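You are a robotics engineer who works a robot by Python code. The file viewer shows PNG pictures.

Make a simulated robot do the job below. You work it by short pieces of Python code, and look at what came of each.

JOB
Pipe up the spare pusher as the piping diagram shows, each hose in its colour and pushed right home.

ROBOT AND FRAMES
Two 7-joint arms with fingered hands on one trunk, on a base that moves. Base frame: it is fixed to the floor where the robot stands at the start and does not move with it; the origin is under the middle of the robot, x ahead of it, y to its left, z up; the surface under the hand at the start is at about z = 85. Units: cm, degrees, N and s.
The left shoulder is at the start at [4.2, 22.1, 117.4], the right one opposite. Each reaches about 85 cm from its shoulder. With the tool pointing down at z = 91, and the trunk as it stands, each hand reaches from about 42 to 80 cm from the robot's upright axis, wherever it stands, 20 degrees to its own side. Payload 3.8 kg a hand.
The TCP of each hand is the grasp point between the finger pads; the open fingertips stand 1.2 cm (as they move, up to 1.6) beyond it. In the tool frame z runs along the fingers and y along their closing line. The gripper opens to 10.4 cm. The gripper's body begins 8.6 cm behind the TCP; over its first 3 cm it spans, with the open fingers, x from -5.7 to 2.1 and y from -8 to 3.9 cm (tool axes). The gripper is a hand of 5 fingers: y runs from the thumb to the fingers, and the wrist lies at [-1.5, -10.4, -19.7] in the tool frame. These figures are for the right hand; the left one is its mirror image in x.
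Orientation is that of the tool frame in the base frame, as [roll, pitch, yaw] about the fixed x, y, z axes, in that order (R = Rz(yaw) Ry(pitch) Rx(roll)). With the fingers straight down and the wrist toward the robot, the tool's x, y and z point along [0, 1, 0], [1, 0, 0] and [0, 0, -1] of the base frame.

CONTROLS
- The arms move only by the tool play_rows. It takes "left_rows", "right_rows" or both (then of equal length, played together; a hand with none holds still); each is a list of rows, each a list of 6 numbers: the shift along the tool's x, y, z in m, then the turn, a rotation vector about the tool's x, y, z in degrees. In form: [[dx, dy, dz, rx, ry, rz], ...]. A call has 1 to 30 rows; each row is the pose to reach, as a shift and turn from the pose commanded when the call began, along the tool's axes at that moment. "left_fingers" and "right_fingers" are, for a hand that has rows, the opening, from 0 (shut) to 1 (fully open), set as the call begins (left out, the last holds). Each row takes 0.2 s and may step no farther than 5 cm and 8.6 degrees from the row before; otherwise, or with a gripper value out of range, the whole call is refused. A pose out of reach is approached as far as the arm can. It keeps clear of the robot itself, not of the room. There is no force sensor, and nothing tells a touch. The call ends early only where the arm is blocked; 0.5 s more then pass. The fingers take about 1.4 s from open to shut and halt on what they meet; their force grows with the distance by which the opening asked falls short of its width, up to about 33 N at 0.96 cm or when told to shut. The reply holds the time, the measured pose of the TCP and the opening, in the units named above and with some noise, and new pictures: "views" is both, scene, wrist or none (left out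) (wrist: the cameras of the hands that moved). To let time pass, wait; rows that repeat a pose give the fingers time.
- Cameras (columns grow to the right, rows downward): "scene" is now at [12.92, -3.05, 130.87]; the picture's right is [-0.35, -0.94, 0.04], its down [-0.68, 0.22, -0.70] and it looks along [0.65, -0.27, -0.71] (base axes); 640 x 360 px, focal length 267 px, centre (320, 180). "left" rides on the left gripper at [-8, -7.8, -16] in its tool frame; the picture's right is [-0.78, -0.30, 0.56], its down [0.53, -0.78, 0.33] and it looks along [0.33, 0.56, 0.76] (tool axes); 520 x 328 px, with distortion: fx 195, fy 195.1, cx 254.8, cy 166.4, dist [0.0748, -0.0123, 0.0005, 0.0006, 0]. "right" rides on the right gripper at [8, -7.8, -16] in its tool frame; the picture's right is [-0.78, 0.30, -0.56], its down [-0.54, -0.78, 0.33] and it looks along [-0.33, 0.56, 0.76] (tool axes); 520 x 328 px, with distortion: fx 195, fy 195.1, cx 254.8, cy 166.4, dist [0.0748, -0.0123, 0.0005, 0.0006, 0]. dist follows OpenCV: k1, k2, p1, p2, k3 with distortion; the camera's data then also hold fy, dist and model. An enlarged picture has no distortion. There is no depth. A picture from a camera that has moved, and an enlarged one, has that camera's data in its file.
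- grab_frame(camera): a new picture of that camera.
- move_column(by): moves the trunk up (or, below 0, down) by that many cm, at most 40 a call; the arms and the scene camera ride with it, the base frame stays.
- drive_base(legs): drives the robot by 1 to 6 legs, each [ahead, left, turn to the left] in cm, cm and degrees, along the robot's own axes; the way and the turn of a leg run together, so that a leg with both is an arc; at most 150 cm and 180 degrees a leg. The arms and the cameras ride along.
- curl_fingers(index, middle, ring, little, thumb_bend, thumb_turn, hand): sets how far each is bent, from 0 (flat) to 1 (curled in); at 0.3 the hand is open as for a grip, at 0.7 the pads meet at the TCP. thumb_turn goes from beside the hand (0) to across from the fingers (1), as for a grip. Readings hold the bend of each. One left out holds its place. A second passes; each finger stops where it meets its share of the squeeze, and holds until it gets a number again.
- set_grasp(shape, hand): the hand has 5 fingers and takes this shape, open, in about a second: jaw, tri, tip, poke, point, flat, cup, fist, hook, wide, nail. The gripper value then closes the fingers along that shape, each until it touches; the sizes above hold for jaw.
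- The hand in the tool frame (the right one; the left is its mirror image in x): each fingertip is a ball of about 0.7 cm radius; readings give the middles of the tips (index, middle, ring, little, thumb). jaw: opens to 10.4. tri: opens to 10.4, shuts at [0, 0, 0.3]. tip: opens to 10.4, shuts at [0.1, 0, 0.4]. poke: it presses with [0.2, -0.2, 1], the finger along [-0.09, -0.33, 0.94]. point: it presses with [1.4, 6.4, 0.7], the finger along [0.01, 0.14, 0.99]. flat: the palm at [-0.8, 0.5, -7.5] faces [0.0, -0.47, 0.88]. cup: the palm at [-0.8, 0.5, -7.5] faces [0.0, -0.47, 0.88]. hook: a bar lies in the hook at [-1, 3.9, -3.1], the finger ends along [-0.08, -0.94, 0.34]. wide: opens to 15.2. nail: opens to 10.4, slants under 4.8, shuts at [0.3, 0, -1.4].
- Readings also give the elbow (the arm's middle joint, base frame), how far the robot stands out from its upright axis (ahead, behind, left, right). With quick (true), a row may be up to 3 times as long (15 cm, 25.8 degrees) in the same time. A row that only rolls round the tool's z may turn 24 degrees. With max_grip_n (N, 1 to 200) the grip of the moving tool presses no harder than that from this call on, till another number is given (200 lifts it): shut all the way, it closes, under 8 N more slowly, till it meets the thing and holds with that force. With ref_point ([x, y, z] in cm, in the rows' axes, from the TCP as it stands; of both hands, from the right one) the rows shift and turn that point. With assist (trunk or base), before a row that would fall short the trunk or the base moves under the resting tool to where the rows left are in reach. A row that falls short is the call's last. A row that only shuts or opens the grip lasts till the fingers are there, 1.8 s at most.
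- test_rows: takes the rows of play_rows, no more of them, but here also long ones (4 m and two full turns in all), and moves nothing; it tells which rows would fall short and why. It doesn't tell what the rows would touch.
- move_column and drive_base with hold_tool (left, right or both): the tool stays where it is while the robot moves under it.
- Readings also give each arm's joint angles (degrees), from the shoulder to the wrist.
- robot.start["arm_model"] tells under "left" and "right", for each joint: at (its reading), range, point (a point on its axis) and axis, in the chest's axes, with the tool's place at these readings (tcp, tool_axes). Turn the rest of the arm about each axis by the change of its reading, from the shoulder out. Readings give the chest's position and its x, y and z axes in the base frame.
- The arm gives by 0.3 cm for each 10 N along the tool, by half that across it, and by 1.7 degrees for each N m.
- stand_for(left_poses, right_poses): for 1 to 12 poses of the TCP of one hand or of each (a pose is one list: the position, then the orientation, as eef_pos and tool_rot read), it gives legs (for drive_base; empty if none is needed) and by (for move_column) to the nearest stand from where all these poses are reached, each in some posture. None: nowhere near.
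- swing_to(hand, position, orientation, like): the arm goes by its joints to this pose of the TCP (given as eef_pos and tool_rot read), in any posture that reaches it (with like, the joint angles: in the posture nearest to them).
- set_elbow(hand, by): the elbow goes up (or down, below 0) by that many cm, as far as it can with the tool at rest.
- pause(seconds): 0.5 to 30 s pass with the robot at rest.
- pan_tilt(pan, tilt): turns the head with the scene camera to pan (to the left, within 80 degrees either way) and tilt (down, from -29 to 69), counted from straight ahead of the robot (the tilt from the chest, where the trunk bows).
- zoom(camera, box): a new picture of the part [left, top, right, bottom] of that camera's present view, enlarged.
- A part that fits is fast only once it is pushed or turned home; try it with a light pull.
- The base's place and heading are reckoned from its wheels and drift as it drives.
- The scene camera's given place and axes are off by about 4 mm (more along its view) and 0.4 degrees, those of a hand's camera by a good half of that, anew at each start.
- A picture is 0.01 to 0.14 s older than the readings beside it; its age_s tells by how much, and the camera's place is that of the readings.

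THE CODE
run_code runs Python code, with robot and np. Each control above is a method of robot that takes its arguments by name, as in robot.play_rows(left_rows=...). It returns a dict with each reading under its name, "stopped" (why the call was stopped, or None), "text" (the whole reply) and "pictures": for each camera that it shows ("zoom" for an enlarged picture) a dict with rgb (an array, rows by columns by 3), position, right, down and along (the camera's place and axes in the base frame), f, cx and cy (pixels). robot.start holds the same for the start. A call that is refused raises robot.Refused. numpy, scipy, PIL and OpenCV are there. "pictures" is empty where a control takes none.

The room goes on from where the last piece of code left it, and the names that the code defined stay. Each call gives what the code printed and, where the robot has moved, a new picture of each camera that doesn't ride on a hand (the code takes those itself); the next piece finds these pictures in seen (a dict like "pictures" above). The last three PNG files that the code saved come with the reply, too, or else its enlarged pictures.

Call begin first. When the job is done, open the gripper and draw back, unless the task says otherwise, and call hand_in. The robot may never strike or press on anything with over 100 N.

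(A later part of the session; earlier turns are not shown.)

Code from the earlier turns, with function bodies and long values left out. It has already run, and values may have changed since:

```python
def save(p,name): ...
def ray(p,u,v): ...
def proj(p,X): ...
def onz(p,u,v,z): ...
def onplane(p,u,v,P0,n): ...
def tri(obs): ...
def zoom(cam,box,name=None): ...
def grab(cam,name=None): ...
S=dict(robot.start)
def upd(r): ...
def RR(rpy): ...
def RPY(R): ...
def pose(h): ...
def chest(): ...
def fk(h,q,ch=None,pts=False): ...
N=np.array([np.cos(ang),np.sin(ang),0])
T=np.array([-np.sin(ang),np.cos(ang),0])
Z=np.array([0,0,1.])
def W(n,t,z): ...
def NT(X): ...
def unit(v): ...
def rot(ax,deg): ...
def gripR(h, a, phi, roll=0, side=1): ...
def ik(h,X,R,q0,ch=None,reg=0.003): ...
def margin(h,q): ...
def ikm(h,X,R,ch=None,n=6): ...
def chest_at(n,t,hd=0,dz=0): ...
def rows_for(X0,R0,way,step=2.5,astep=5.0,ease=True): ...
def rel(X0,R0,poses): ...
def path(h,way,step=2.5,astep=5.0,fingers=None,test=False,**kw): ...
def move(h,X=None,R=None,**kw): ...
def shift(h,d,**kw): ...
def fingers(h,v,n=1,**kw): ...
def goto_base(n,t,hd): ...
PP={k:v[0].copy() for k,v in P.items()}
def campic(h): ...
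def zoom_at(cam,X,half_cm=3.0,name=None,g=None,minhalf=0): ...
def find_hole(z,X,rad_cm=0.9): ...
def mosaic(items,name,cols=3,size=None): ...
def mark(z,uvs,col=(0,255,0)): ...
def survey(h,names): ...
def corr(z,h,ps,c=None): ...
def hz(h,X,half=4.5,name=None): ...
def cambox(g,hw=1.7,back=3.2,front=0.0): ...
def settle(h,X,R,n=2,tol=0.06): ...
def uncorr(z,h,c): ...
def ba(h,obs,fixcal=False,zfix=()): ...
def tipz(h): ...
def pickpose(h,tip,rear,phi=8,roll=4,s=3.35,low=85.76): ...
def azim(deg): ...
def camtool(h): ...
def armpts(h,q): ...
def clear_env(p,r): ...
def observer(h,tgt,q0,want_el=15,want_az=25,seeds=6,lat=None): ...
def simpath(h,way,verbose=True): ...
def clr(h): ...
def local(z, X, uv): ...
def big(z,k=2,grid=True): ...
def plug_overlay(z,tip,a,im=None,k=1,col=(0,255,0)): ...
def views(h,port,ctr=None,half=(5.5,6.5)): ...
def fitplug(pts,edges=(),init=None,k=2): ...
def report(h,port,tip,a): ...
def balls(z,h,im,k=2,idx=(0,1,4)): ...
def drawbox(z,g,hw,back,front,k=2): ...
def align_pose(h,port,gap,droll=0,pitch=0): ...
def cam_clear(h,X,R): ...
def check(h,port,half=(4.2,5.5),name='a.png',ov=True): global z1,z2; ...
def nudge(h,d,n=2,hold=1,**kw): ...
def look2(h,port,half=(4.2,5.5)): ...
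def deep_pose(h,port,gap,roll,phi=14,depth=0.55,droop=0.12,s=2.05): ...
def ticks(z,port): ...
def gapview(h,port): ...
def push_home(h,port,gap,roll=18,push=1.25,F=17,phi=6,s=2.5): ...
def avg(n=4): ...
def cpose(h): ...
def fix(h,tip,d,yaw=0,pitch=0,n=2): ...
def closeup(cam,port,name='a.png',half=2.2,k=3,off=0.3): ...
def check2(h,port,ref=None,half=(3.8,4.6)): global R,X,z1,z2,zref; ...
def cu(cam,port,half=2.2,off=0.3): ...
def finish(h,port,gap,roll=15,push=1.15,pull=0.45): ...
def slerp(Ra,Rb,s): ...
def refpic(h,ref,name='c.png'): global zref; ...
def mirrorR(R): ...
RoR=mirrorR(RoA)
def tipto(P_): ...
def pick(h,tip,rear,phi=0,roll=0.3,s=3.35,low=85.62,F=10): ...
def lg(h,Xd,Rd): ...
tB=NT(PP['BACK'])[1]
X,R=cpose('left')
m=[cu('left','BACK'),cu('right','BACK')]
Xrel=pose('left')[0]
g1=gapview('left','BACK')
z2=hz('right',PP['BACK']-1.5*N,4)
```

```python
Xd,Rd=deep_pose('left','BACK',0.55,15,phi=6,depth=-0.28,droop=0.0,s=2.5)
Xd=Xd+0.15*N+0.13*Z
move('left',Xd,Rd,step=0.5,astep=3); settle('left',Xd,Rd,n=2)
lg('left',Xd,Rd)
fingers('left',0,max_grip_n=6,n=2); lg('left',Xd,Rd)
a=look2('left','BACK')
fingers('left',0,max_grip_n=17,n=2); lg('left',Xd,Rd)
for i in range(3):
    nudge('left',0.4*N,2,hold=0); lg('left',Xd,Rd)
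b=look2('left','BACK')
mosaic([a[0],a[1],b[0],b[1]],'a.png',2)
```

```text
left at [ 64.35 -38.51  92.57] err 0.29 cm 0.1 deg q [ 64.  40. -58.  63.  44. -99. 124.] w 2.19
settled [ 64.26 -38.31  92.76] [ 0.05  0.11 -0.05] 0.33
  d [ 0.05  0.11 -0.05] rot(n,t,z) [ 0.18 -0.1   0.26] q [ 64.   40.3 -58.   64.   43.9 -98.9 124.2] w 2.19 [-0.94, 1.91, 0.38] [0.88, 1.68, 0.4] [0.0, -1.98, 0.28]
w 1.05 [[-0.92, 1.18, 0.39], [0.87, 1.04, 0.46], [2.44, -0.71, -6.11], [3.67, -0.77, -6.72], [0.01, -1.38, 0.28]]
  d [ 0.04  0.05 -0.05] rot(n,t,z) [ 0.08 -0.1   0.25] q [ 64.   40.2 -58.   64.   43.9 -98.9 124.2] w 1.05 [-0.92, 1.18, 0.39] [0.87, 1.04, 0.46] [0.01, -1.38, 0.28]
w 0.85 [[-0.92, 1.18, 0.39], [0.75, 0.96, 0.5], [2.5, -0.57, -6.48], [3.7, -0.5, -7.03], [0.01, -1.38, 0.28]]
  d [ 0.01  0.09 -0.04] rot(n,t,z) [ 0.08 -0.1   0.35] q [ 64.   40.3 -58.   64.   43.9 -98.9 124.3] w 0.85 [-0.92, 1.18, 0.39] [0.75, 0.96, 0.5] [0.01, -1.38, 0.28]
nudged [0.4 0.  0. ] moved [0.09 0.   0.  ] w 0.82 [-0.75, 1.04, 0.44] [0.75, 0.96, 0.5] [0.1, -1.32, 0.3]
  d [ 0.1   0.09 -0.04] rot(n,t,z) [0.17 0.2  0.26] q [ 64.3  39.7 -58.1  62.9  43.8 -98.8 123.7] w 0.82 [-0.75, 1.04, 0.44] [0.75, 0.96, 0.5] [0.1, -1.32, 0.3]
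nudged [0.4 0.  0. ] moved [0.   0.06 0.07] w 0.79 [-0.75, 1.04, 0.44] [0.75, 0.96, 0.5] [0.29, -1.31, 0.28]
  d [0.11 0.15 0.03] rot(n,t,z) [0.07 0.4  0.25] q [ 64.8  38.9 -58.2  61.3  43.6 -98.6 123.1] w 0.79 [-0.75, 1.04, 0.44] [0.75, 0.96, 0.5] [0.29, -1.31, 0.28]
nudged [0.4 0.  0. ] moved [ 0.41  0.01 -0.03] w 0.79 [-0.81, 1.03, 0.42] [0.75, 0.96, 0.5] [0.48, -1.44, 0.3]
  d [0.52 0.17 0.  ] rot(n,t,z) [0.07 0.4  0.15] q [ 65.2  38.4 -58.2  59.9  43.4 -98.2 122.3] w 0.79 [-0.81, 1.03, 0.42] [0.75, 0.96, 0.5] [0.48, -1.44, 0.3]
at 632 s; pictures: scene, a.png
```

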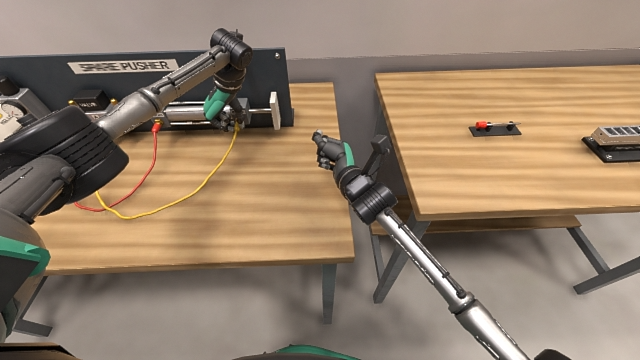

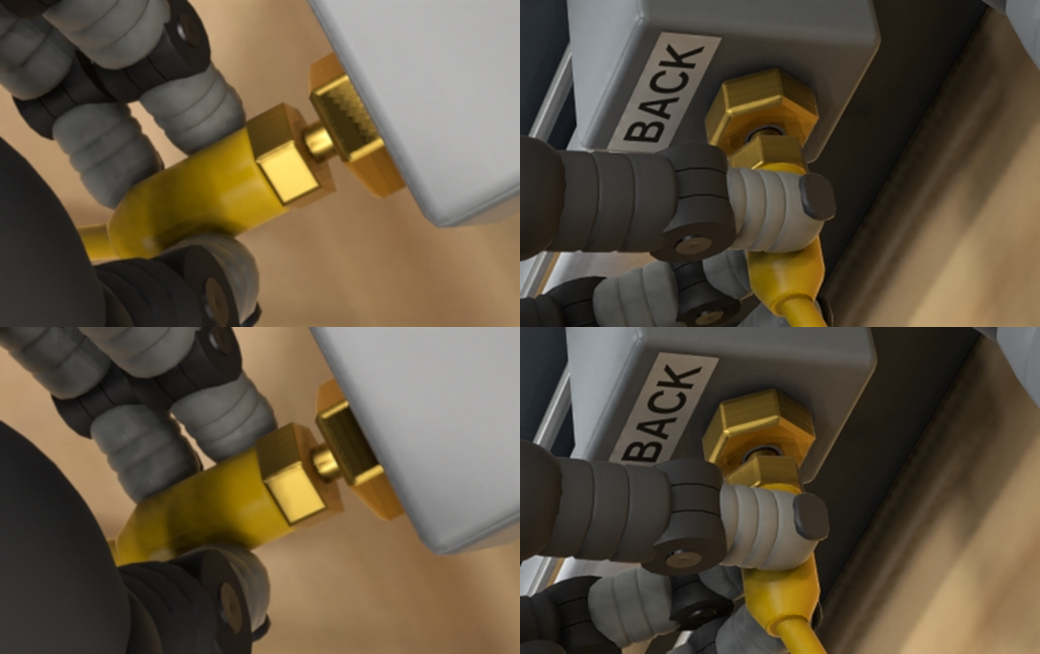

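```python
nudge('left',0.35*N-0.08*T,2,hold=0); lg('left',Xd,Rd)
b=look2('left','BACK')
mosaic([b[0],b[1]],'a.png',2)
```

```text
nudged [ 0.35 -0.08  0.  ] moved [ 0.48 -0.11  0.06] w 0.87 [-0.85, 1.1, 0.39] [1.0, 1.1, 0.26] [0.33, -1.41, 0.3]
  d [1.   0.06 0.06] rot(n,t,z) [0.27 0.3  0.07] q [ 65.7  37.4 -58.3  58.3  43.  -97.7 121.8] w 0.87 [-0.85, 1.1, 0.39] [1.0, 1.1, 0.26] [0.33, -1.41, 0.3]
at 633 s; pictures: scene, a.png
```

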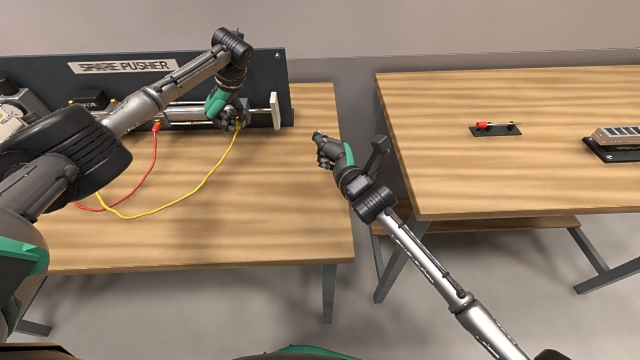

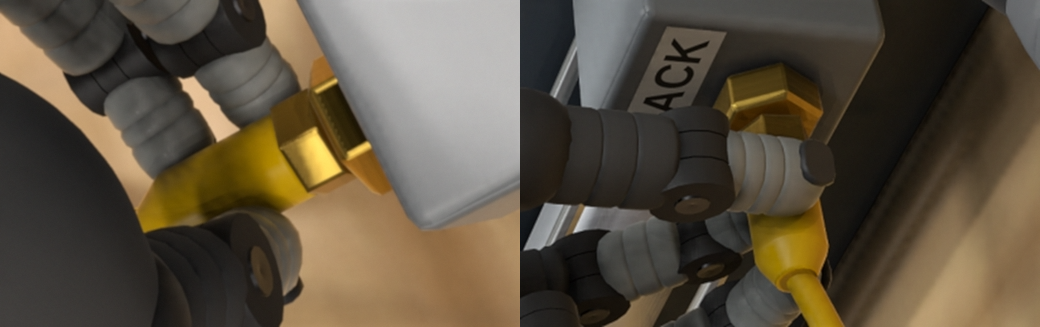

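```python
nudge('left',0.3*N,2,hold=0); lg('left',Xd,Rd)
nudge('left',-1.4*N,4,hold=0); lg('left',Xd,Rd)
nudge('left',0.35*N,1,hold=0); lg('left',Xd,Rd)
fingers('left',0.22,n=1)
move('left',PP['BACK']+W(-3.75,0.1,1.1),gripR('left',N,14,-15),step=0.6,astep=3)
g2=gapview('left','BACK')
mosaic([big(g2)],'a.png',1)
z2=hz('right',PP['BACK']-1.5*N,4); mosaic([big(z2)],'b.png',1)
```

```text
nudged [ 0.3 -0.   0. ] moved [ 0.13 -0.04 -0.02] w 0.86 [-0.83, 1.0, 0.43] [0.74, 1.1, 0.32] [0.05, -1.45, 0.3]
  d [1.13 0.02 0.04] rot(n,t,z) [0.16 0.5  0.16] q [ 66.3  36.6 -58.4  56.6  42.8 -97.5 121.2] w 0.86 [-0.83, 1.0, 0.43] [0.74, 1.1, 0.32] [0.05, -1.45, 0.3]
nudged [-1.4  0.  -0. ] moved [-0.56 -0.19 -0.01] w 0.83 [-0.94, 1.17, 0.37] [0.74, 1.1, 0.32] [-0.39, -1.47, 0.33]
  d [ 0.57 -0.16  0.03] rot(n,t,z) [-0.02 -0.21 -0.06] q [ 64.5  39.1 -57.6  62.1  43.  -98.5 123.3] w 0.83 [-0.94, 1.17, 0.37] [0.74, 1.1, 0.32] [-0.39, -1.47, 0.33]
nudged [ 0.35 -0.    0.  ] moved [ 0.09  0.06 -0.02] w 0.74 [-0.94, 1.17, 0.37] [0.77, 1.16, 0.41] [-0.34, -1.36, 0.33]
  d [ 0.66 -0.11  0.01] rot(n,t,z) [ 0.08 -0.1   0.05] q [ 64.9  38.4 -57.7  60.6  42.9 -98.2 122.7] w 0.74 [-0.94, 1.17, 0.37] [0.77, 1.16, 0.41] [-0.34, -1.36, 0.33]
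w 2.22 [[-0.8, 1.88, 0.42], [0.88, 1.85, 0.37], [2.55, -0.74, -5.83], [3.58, -0.9, -6.38], [-0.03, -1.89, 0.3]]
left at [ 63.35 -38.61  93.5 ] err 0.10 cm 0.1 deg q [ 59.  45. -56.  77.  41. -98. 134.] w 2.35
at 638 s; pictures: scene, a.png, b.png
```

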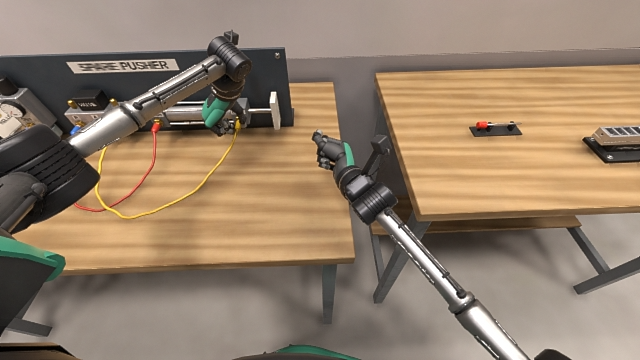

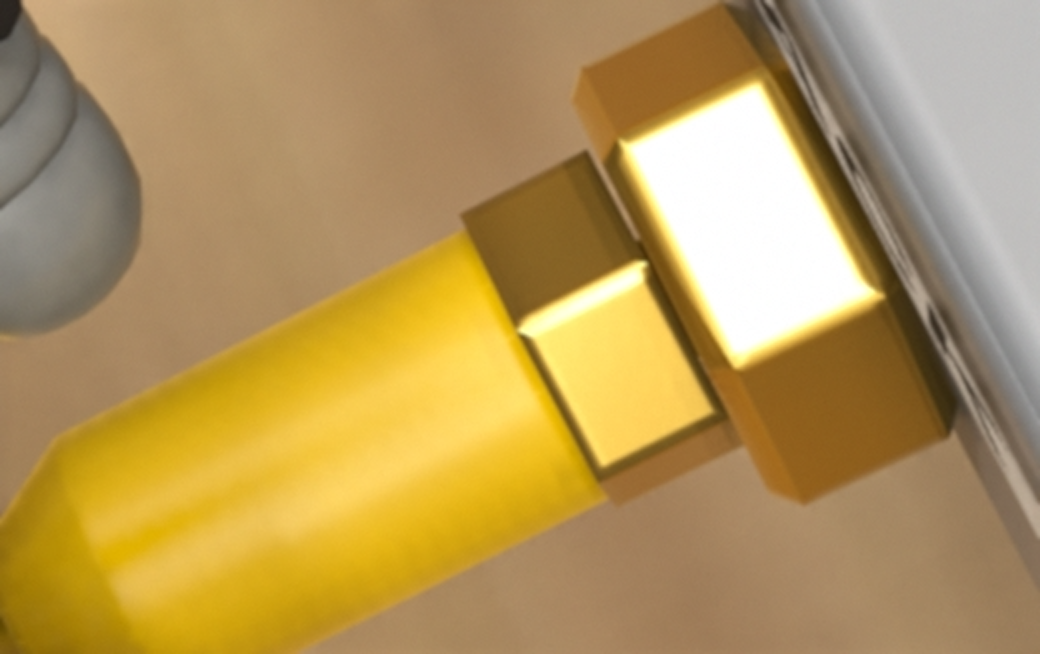

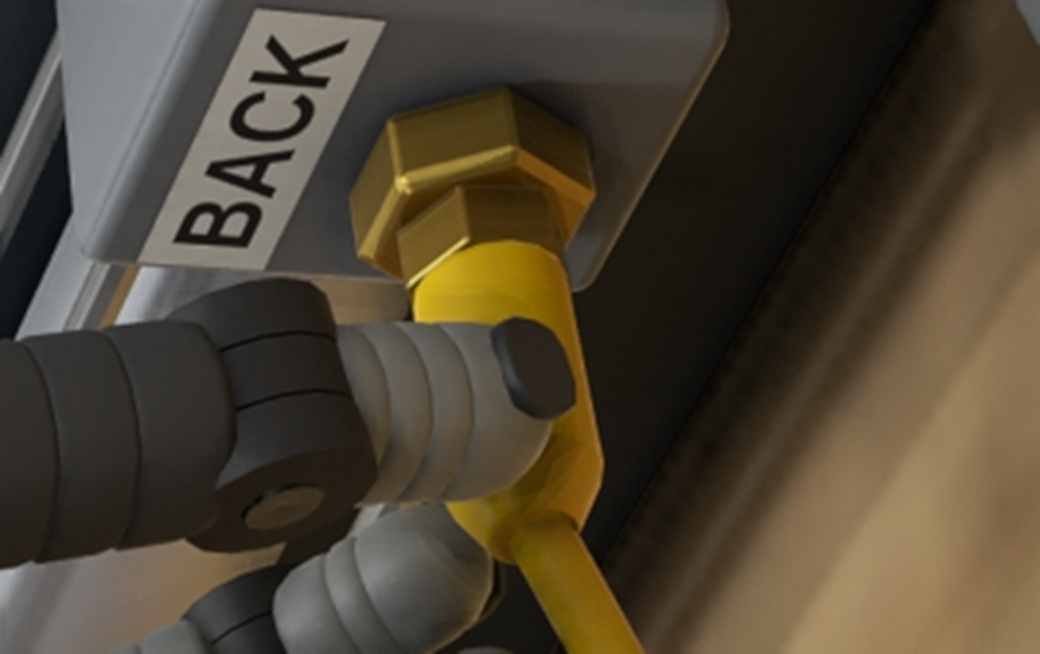

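```python
X,R=pose('left')
move('left',X+W(-1.5,0,4),R,step=1.5)
move('right',W(44,tB-29,104),RoR,step=3,astep=5)
move('right',W(36,tB-36,108),RoR,step=3,astep=5)
move('left',W(46,-40,104),gripR('left',N,25,-12),step=3,astep=5)
goto_base(-4,-34,-16)
print(NT(pose('left')[0]),NT(S['left_elbow']),{k:NT(PP[k]) for k in PP})
```

```text
left at [ 61.78 -38.47  97.71] err 0.26 cm 0.1 deg q [  62.   50.  -56.   84.   44. -103.  135.] w 2.35
right at [ 44.16 -67.57 103.75] err 0.30 cm 0.2 deg q [ 17.  35. -44. 118.  10. -25. 136.] w 9.59
right at [ 36.15 -74.87 108.42] err 0.50 cm 0.4 deg q [  2.  59. -28. 137.  17. -21. 144.] w 9.59
left at [ 45.97 -40.05 103.79] err 0.22 cm 0.1 deg q [  61.   68.  -60.  131.   52. -116.  167.] w 2.35
base [ -3.31 -34.15   0.  ] -15.9
[ 44.62 -15.8  103.63] [ 23.39   8.26 118.95] {'OUT': array([67.1 , 16.5 , 92.45]), 'P': array([67.17,  4.03, 92.46]), 'A': array([67.05, -1.41, 92.48]), 'B': array([67.05, -6.41, 92.48]), 'PUSH': array([ 67.03, -16.68,  92.46]), 'BACK': array([ 67.14, -38.63,  92.45]), 'yLt': array([62.88, 26.99, 85.93]), 'yLr': array([62.6 , 21.9 , 85.93])}
at 647 s; pictures: scene
```

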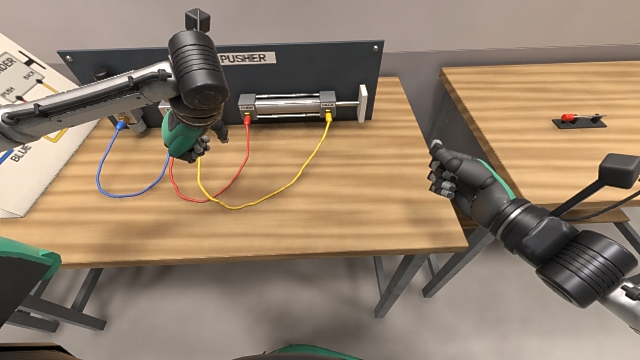

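```python
way=[(W(59,-4,105),gripR('left',N,14,-8))]
simpath('left',way)
```

```text
[ 47.47 -13.46 103.9 ] [  62.   70.  -60.  124.   53. -113.  159.] e 0.0 env 15.4(0) other 25.3
[ 51.81  -9.9  104.31] [  65.   69.  -59.  113.   52. -110.  147.] e 0.0 env 11.6(0) other 29.6
[ 56.15  -6.34 104.73] [  68.   67.  -60.  100.   51. -108.  135.] e 0.0 env 7.1(0) other 34.4
[ 59.  -4. 105.] [  71.   64.  -61.   90.   49. -107.  127.] e 0.0 env 4.2(0) other 37.6
at 647 s; pictures: none, as the robot has not moved
```

```python
path('left',way,step=3,astep=5)
g=grab('left'); outs=[]
for k in ['OUT','P','A','B','PUSH']:
    z=zoom_at('left',PP[k]-1.0*N,3.5,g=g,minhalf=0)
    if z is not None: outs.append(z)
    else: print(k,'not in view')
outs.append(hz('right',PP['BACK']-1.0*N,3.5))
mosaic(outs,'a.png',2); mosaic([big(g)],'b.png',1)
```

```text
left at [ 59.02  -3.99 105.07] err 0.07 cm 0.5 deg q [  69.   63.  -58.   90.   48. -107.  127.] w 2.35
at 648 s; pictures: scene, a.png, b.png
```

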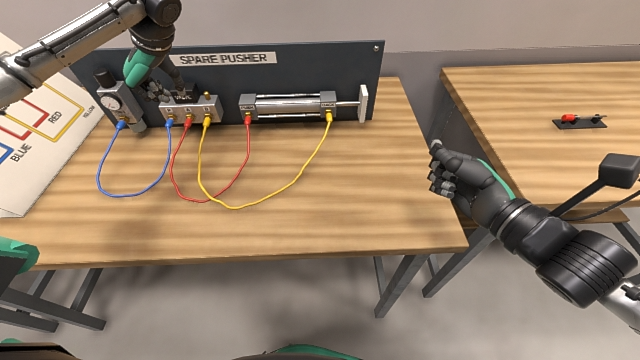

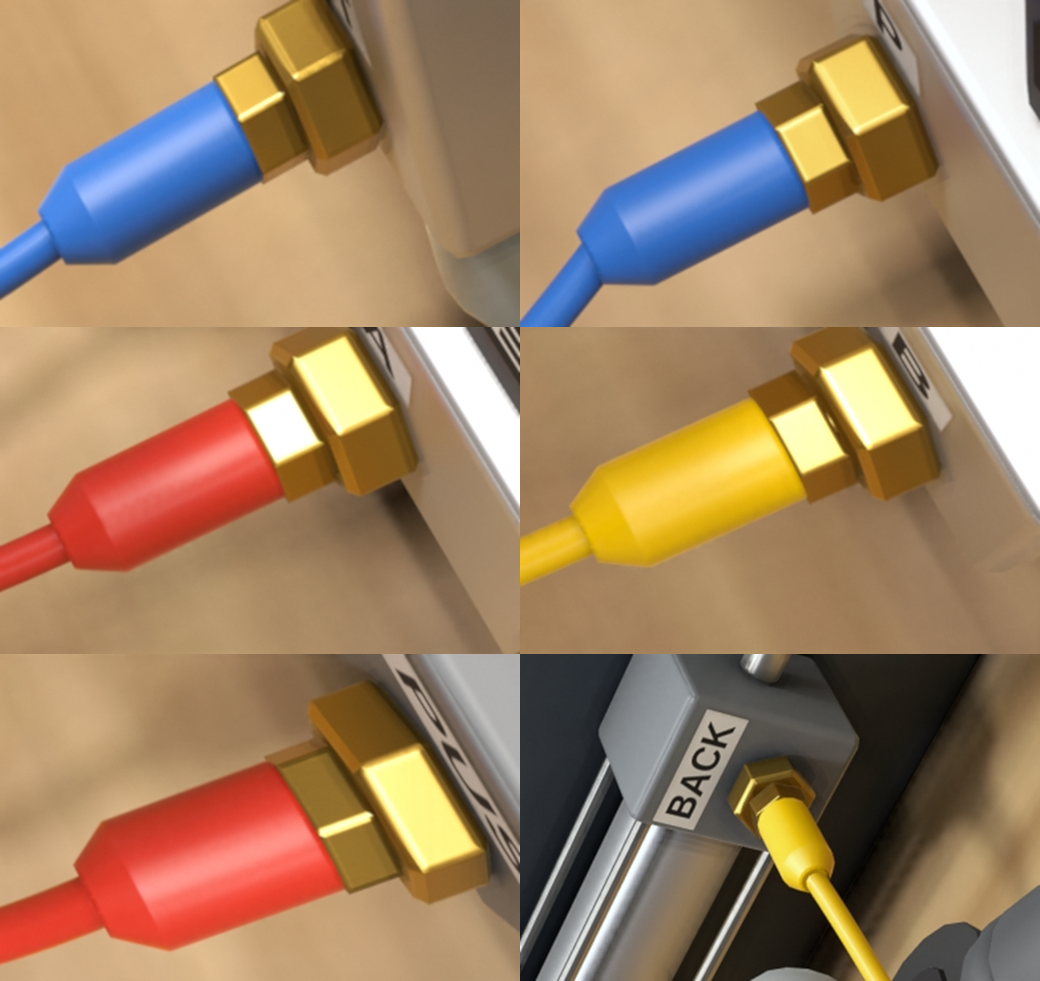

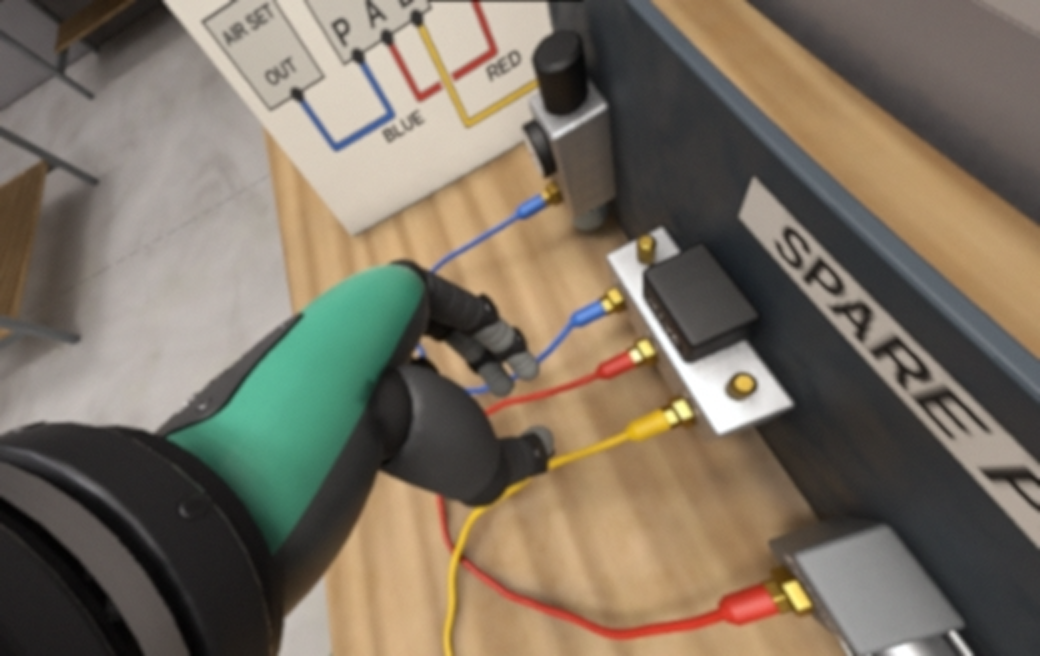

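```python
move('left',W(44,-14,106),gripR('left',N,22,-10),step=3,astep=5)
g=grab('left')
goto_base(-22,-30,-16)
upd(robot.set_grasp(shape='jaw',hand='right')); upd(robot.set_grasp(shape='jaw',hand='left'))
print(S['left_gripper_width'],S['right_gripper_width'],NT(pose('left')[0]),NT(pose('right')[0]))
upd(robot.pan_tilt(pan=30,tilt=32))
sc=grab('scene'); mosaic([big(sc)],'a.png',1)
g=grab('left'); z=zoom_at('left',W(55,42,98),22,g=g,minhalf=0)
mosaic([big(g)]+([big(z)] if z is not None else []),'b.png',1)
```

```text
left at [ 44.03 -13.6  105.84] err 0.43 cm 0.5 deg q [  75.   73.  -70.  131.   59. -116.  164.] w 2.35
base [-22.67 -30.14   0.  ] -16.299999999999997
9.63 10.39 [ 25.18  -9.58 105.84] [ 15.76 -46.46 108.49]
at 657 s; pictures: scene, a.png, b.png
```

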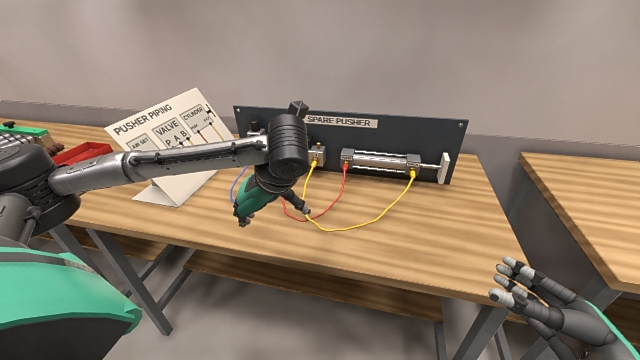

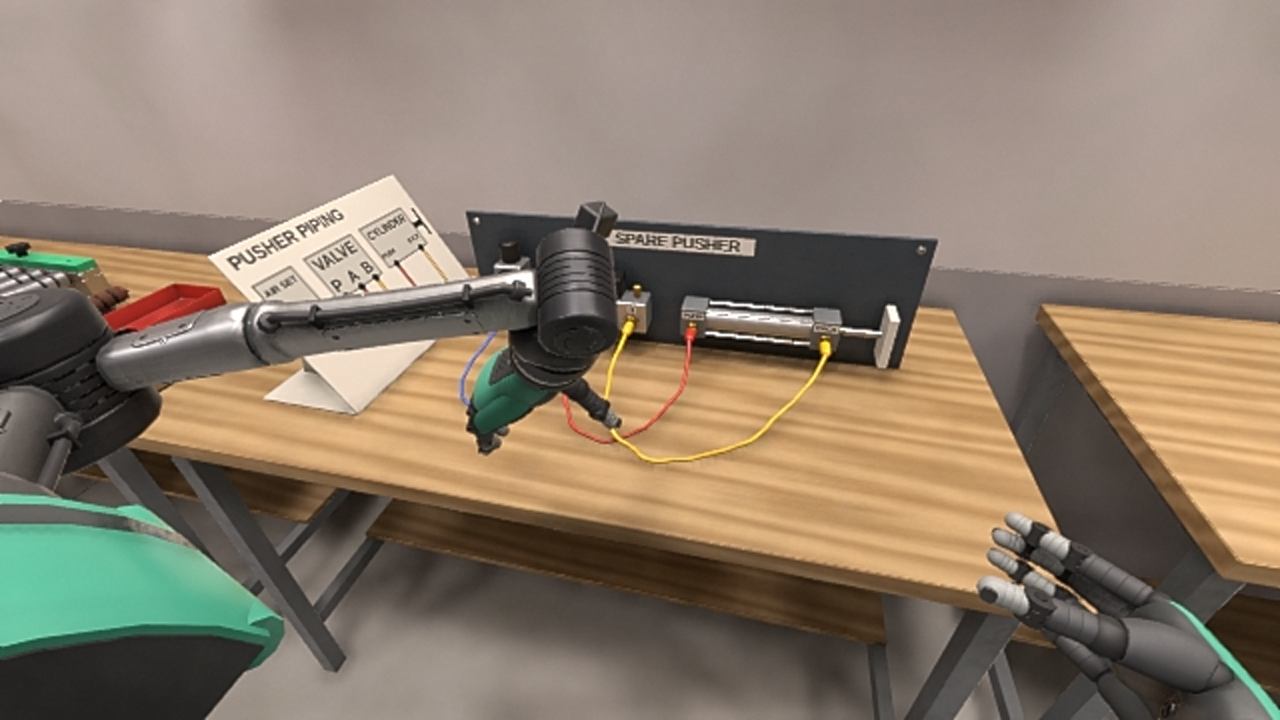

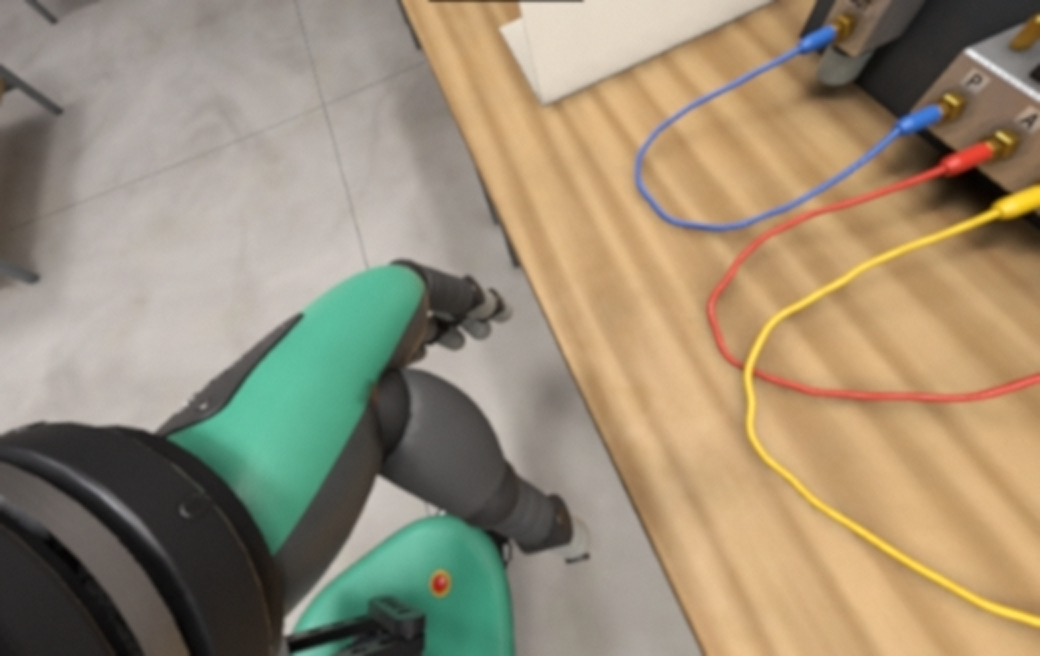

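Request:
hand_in()

```text
Handed in.
```

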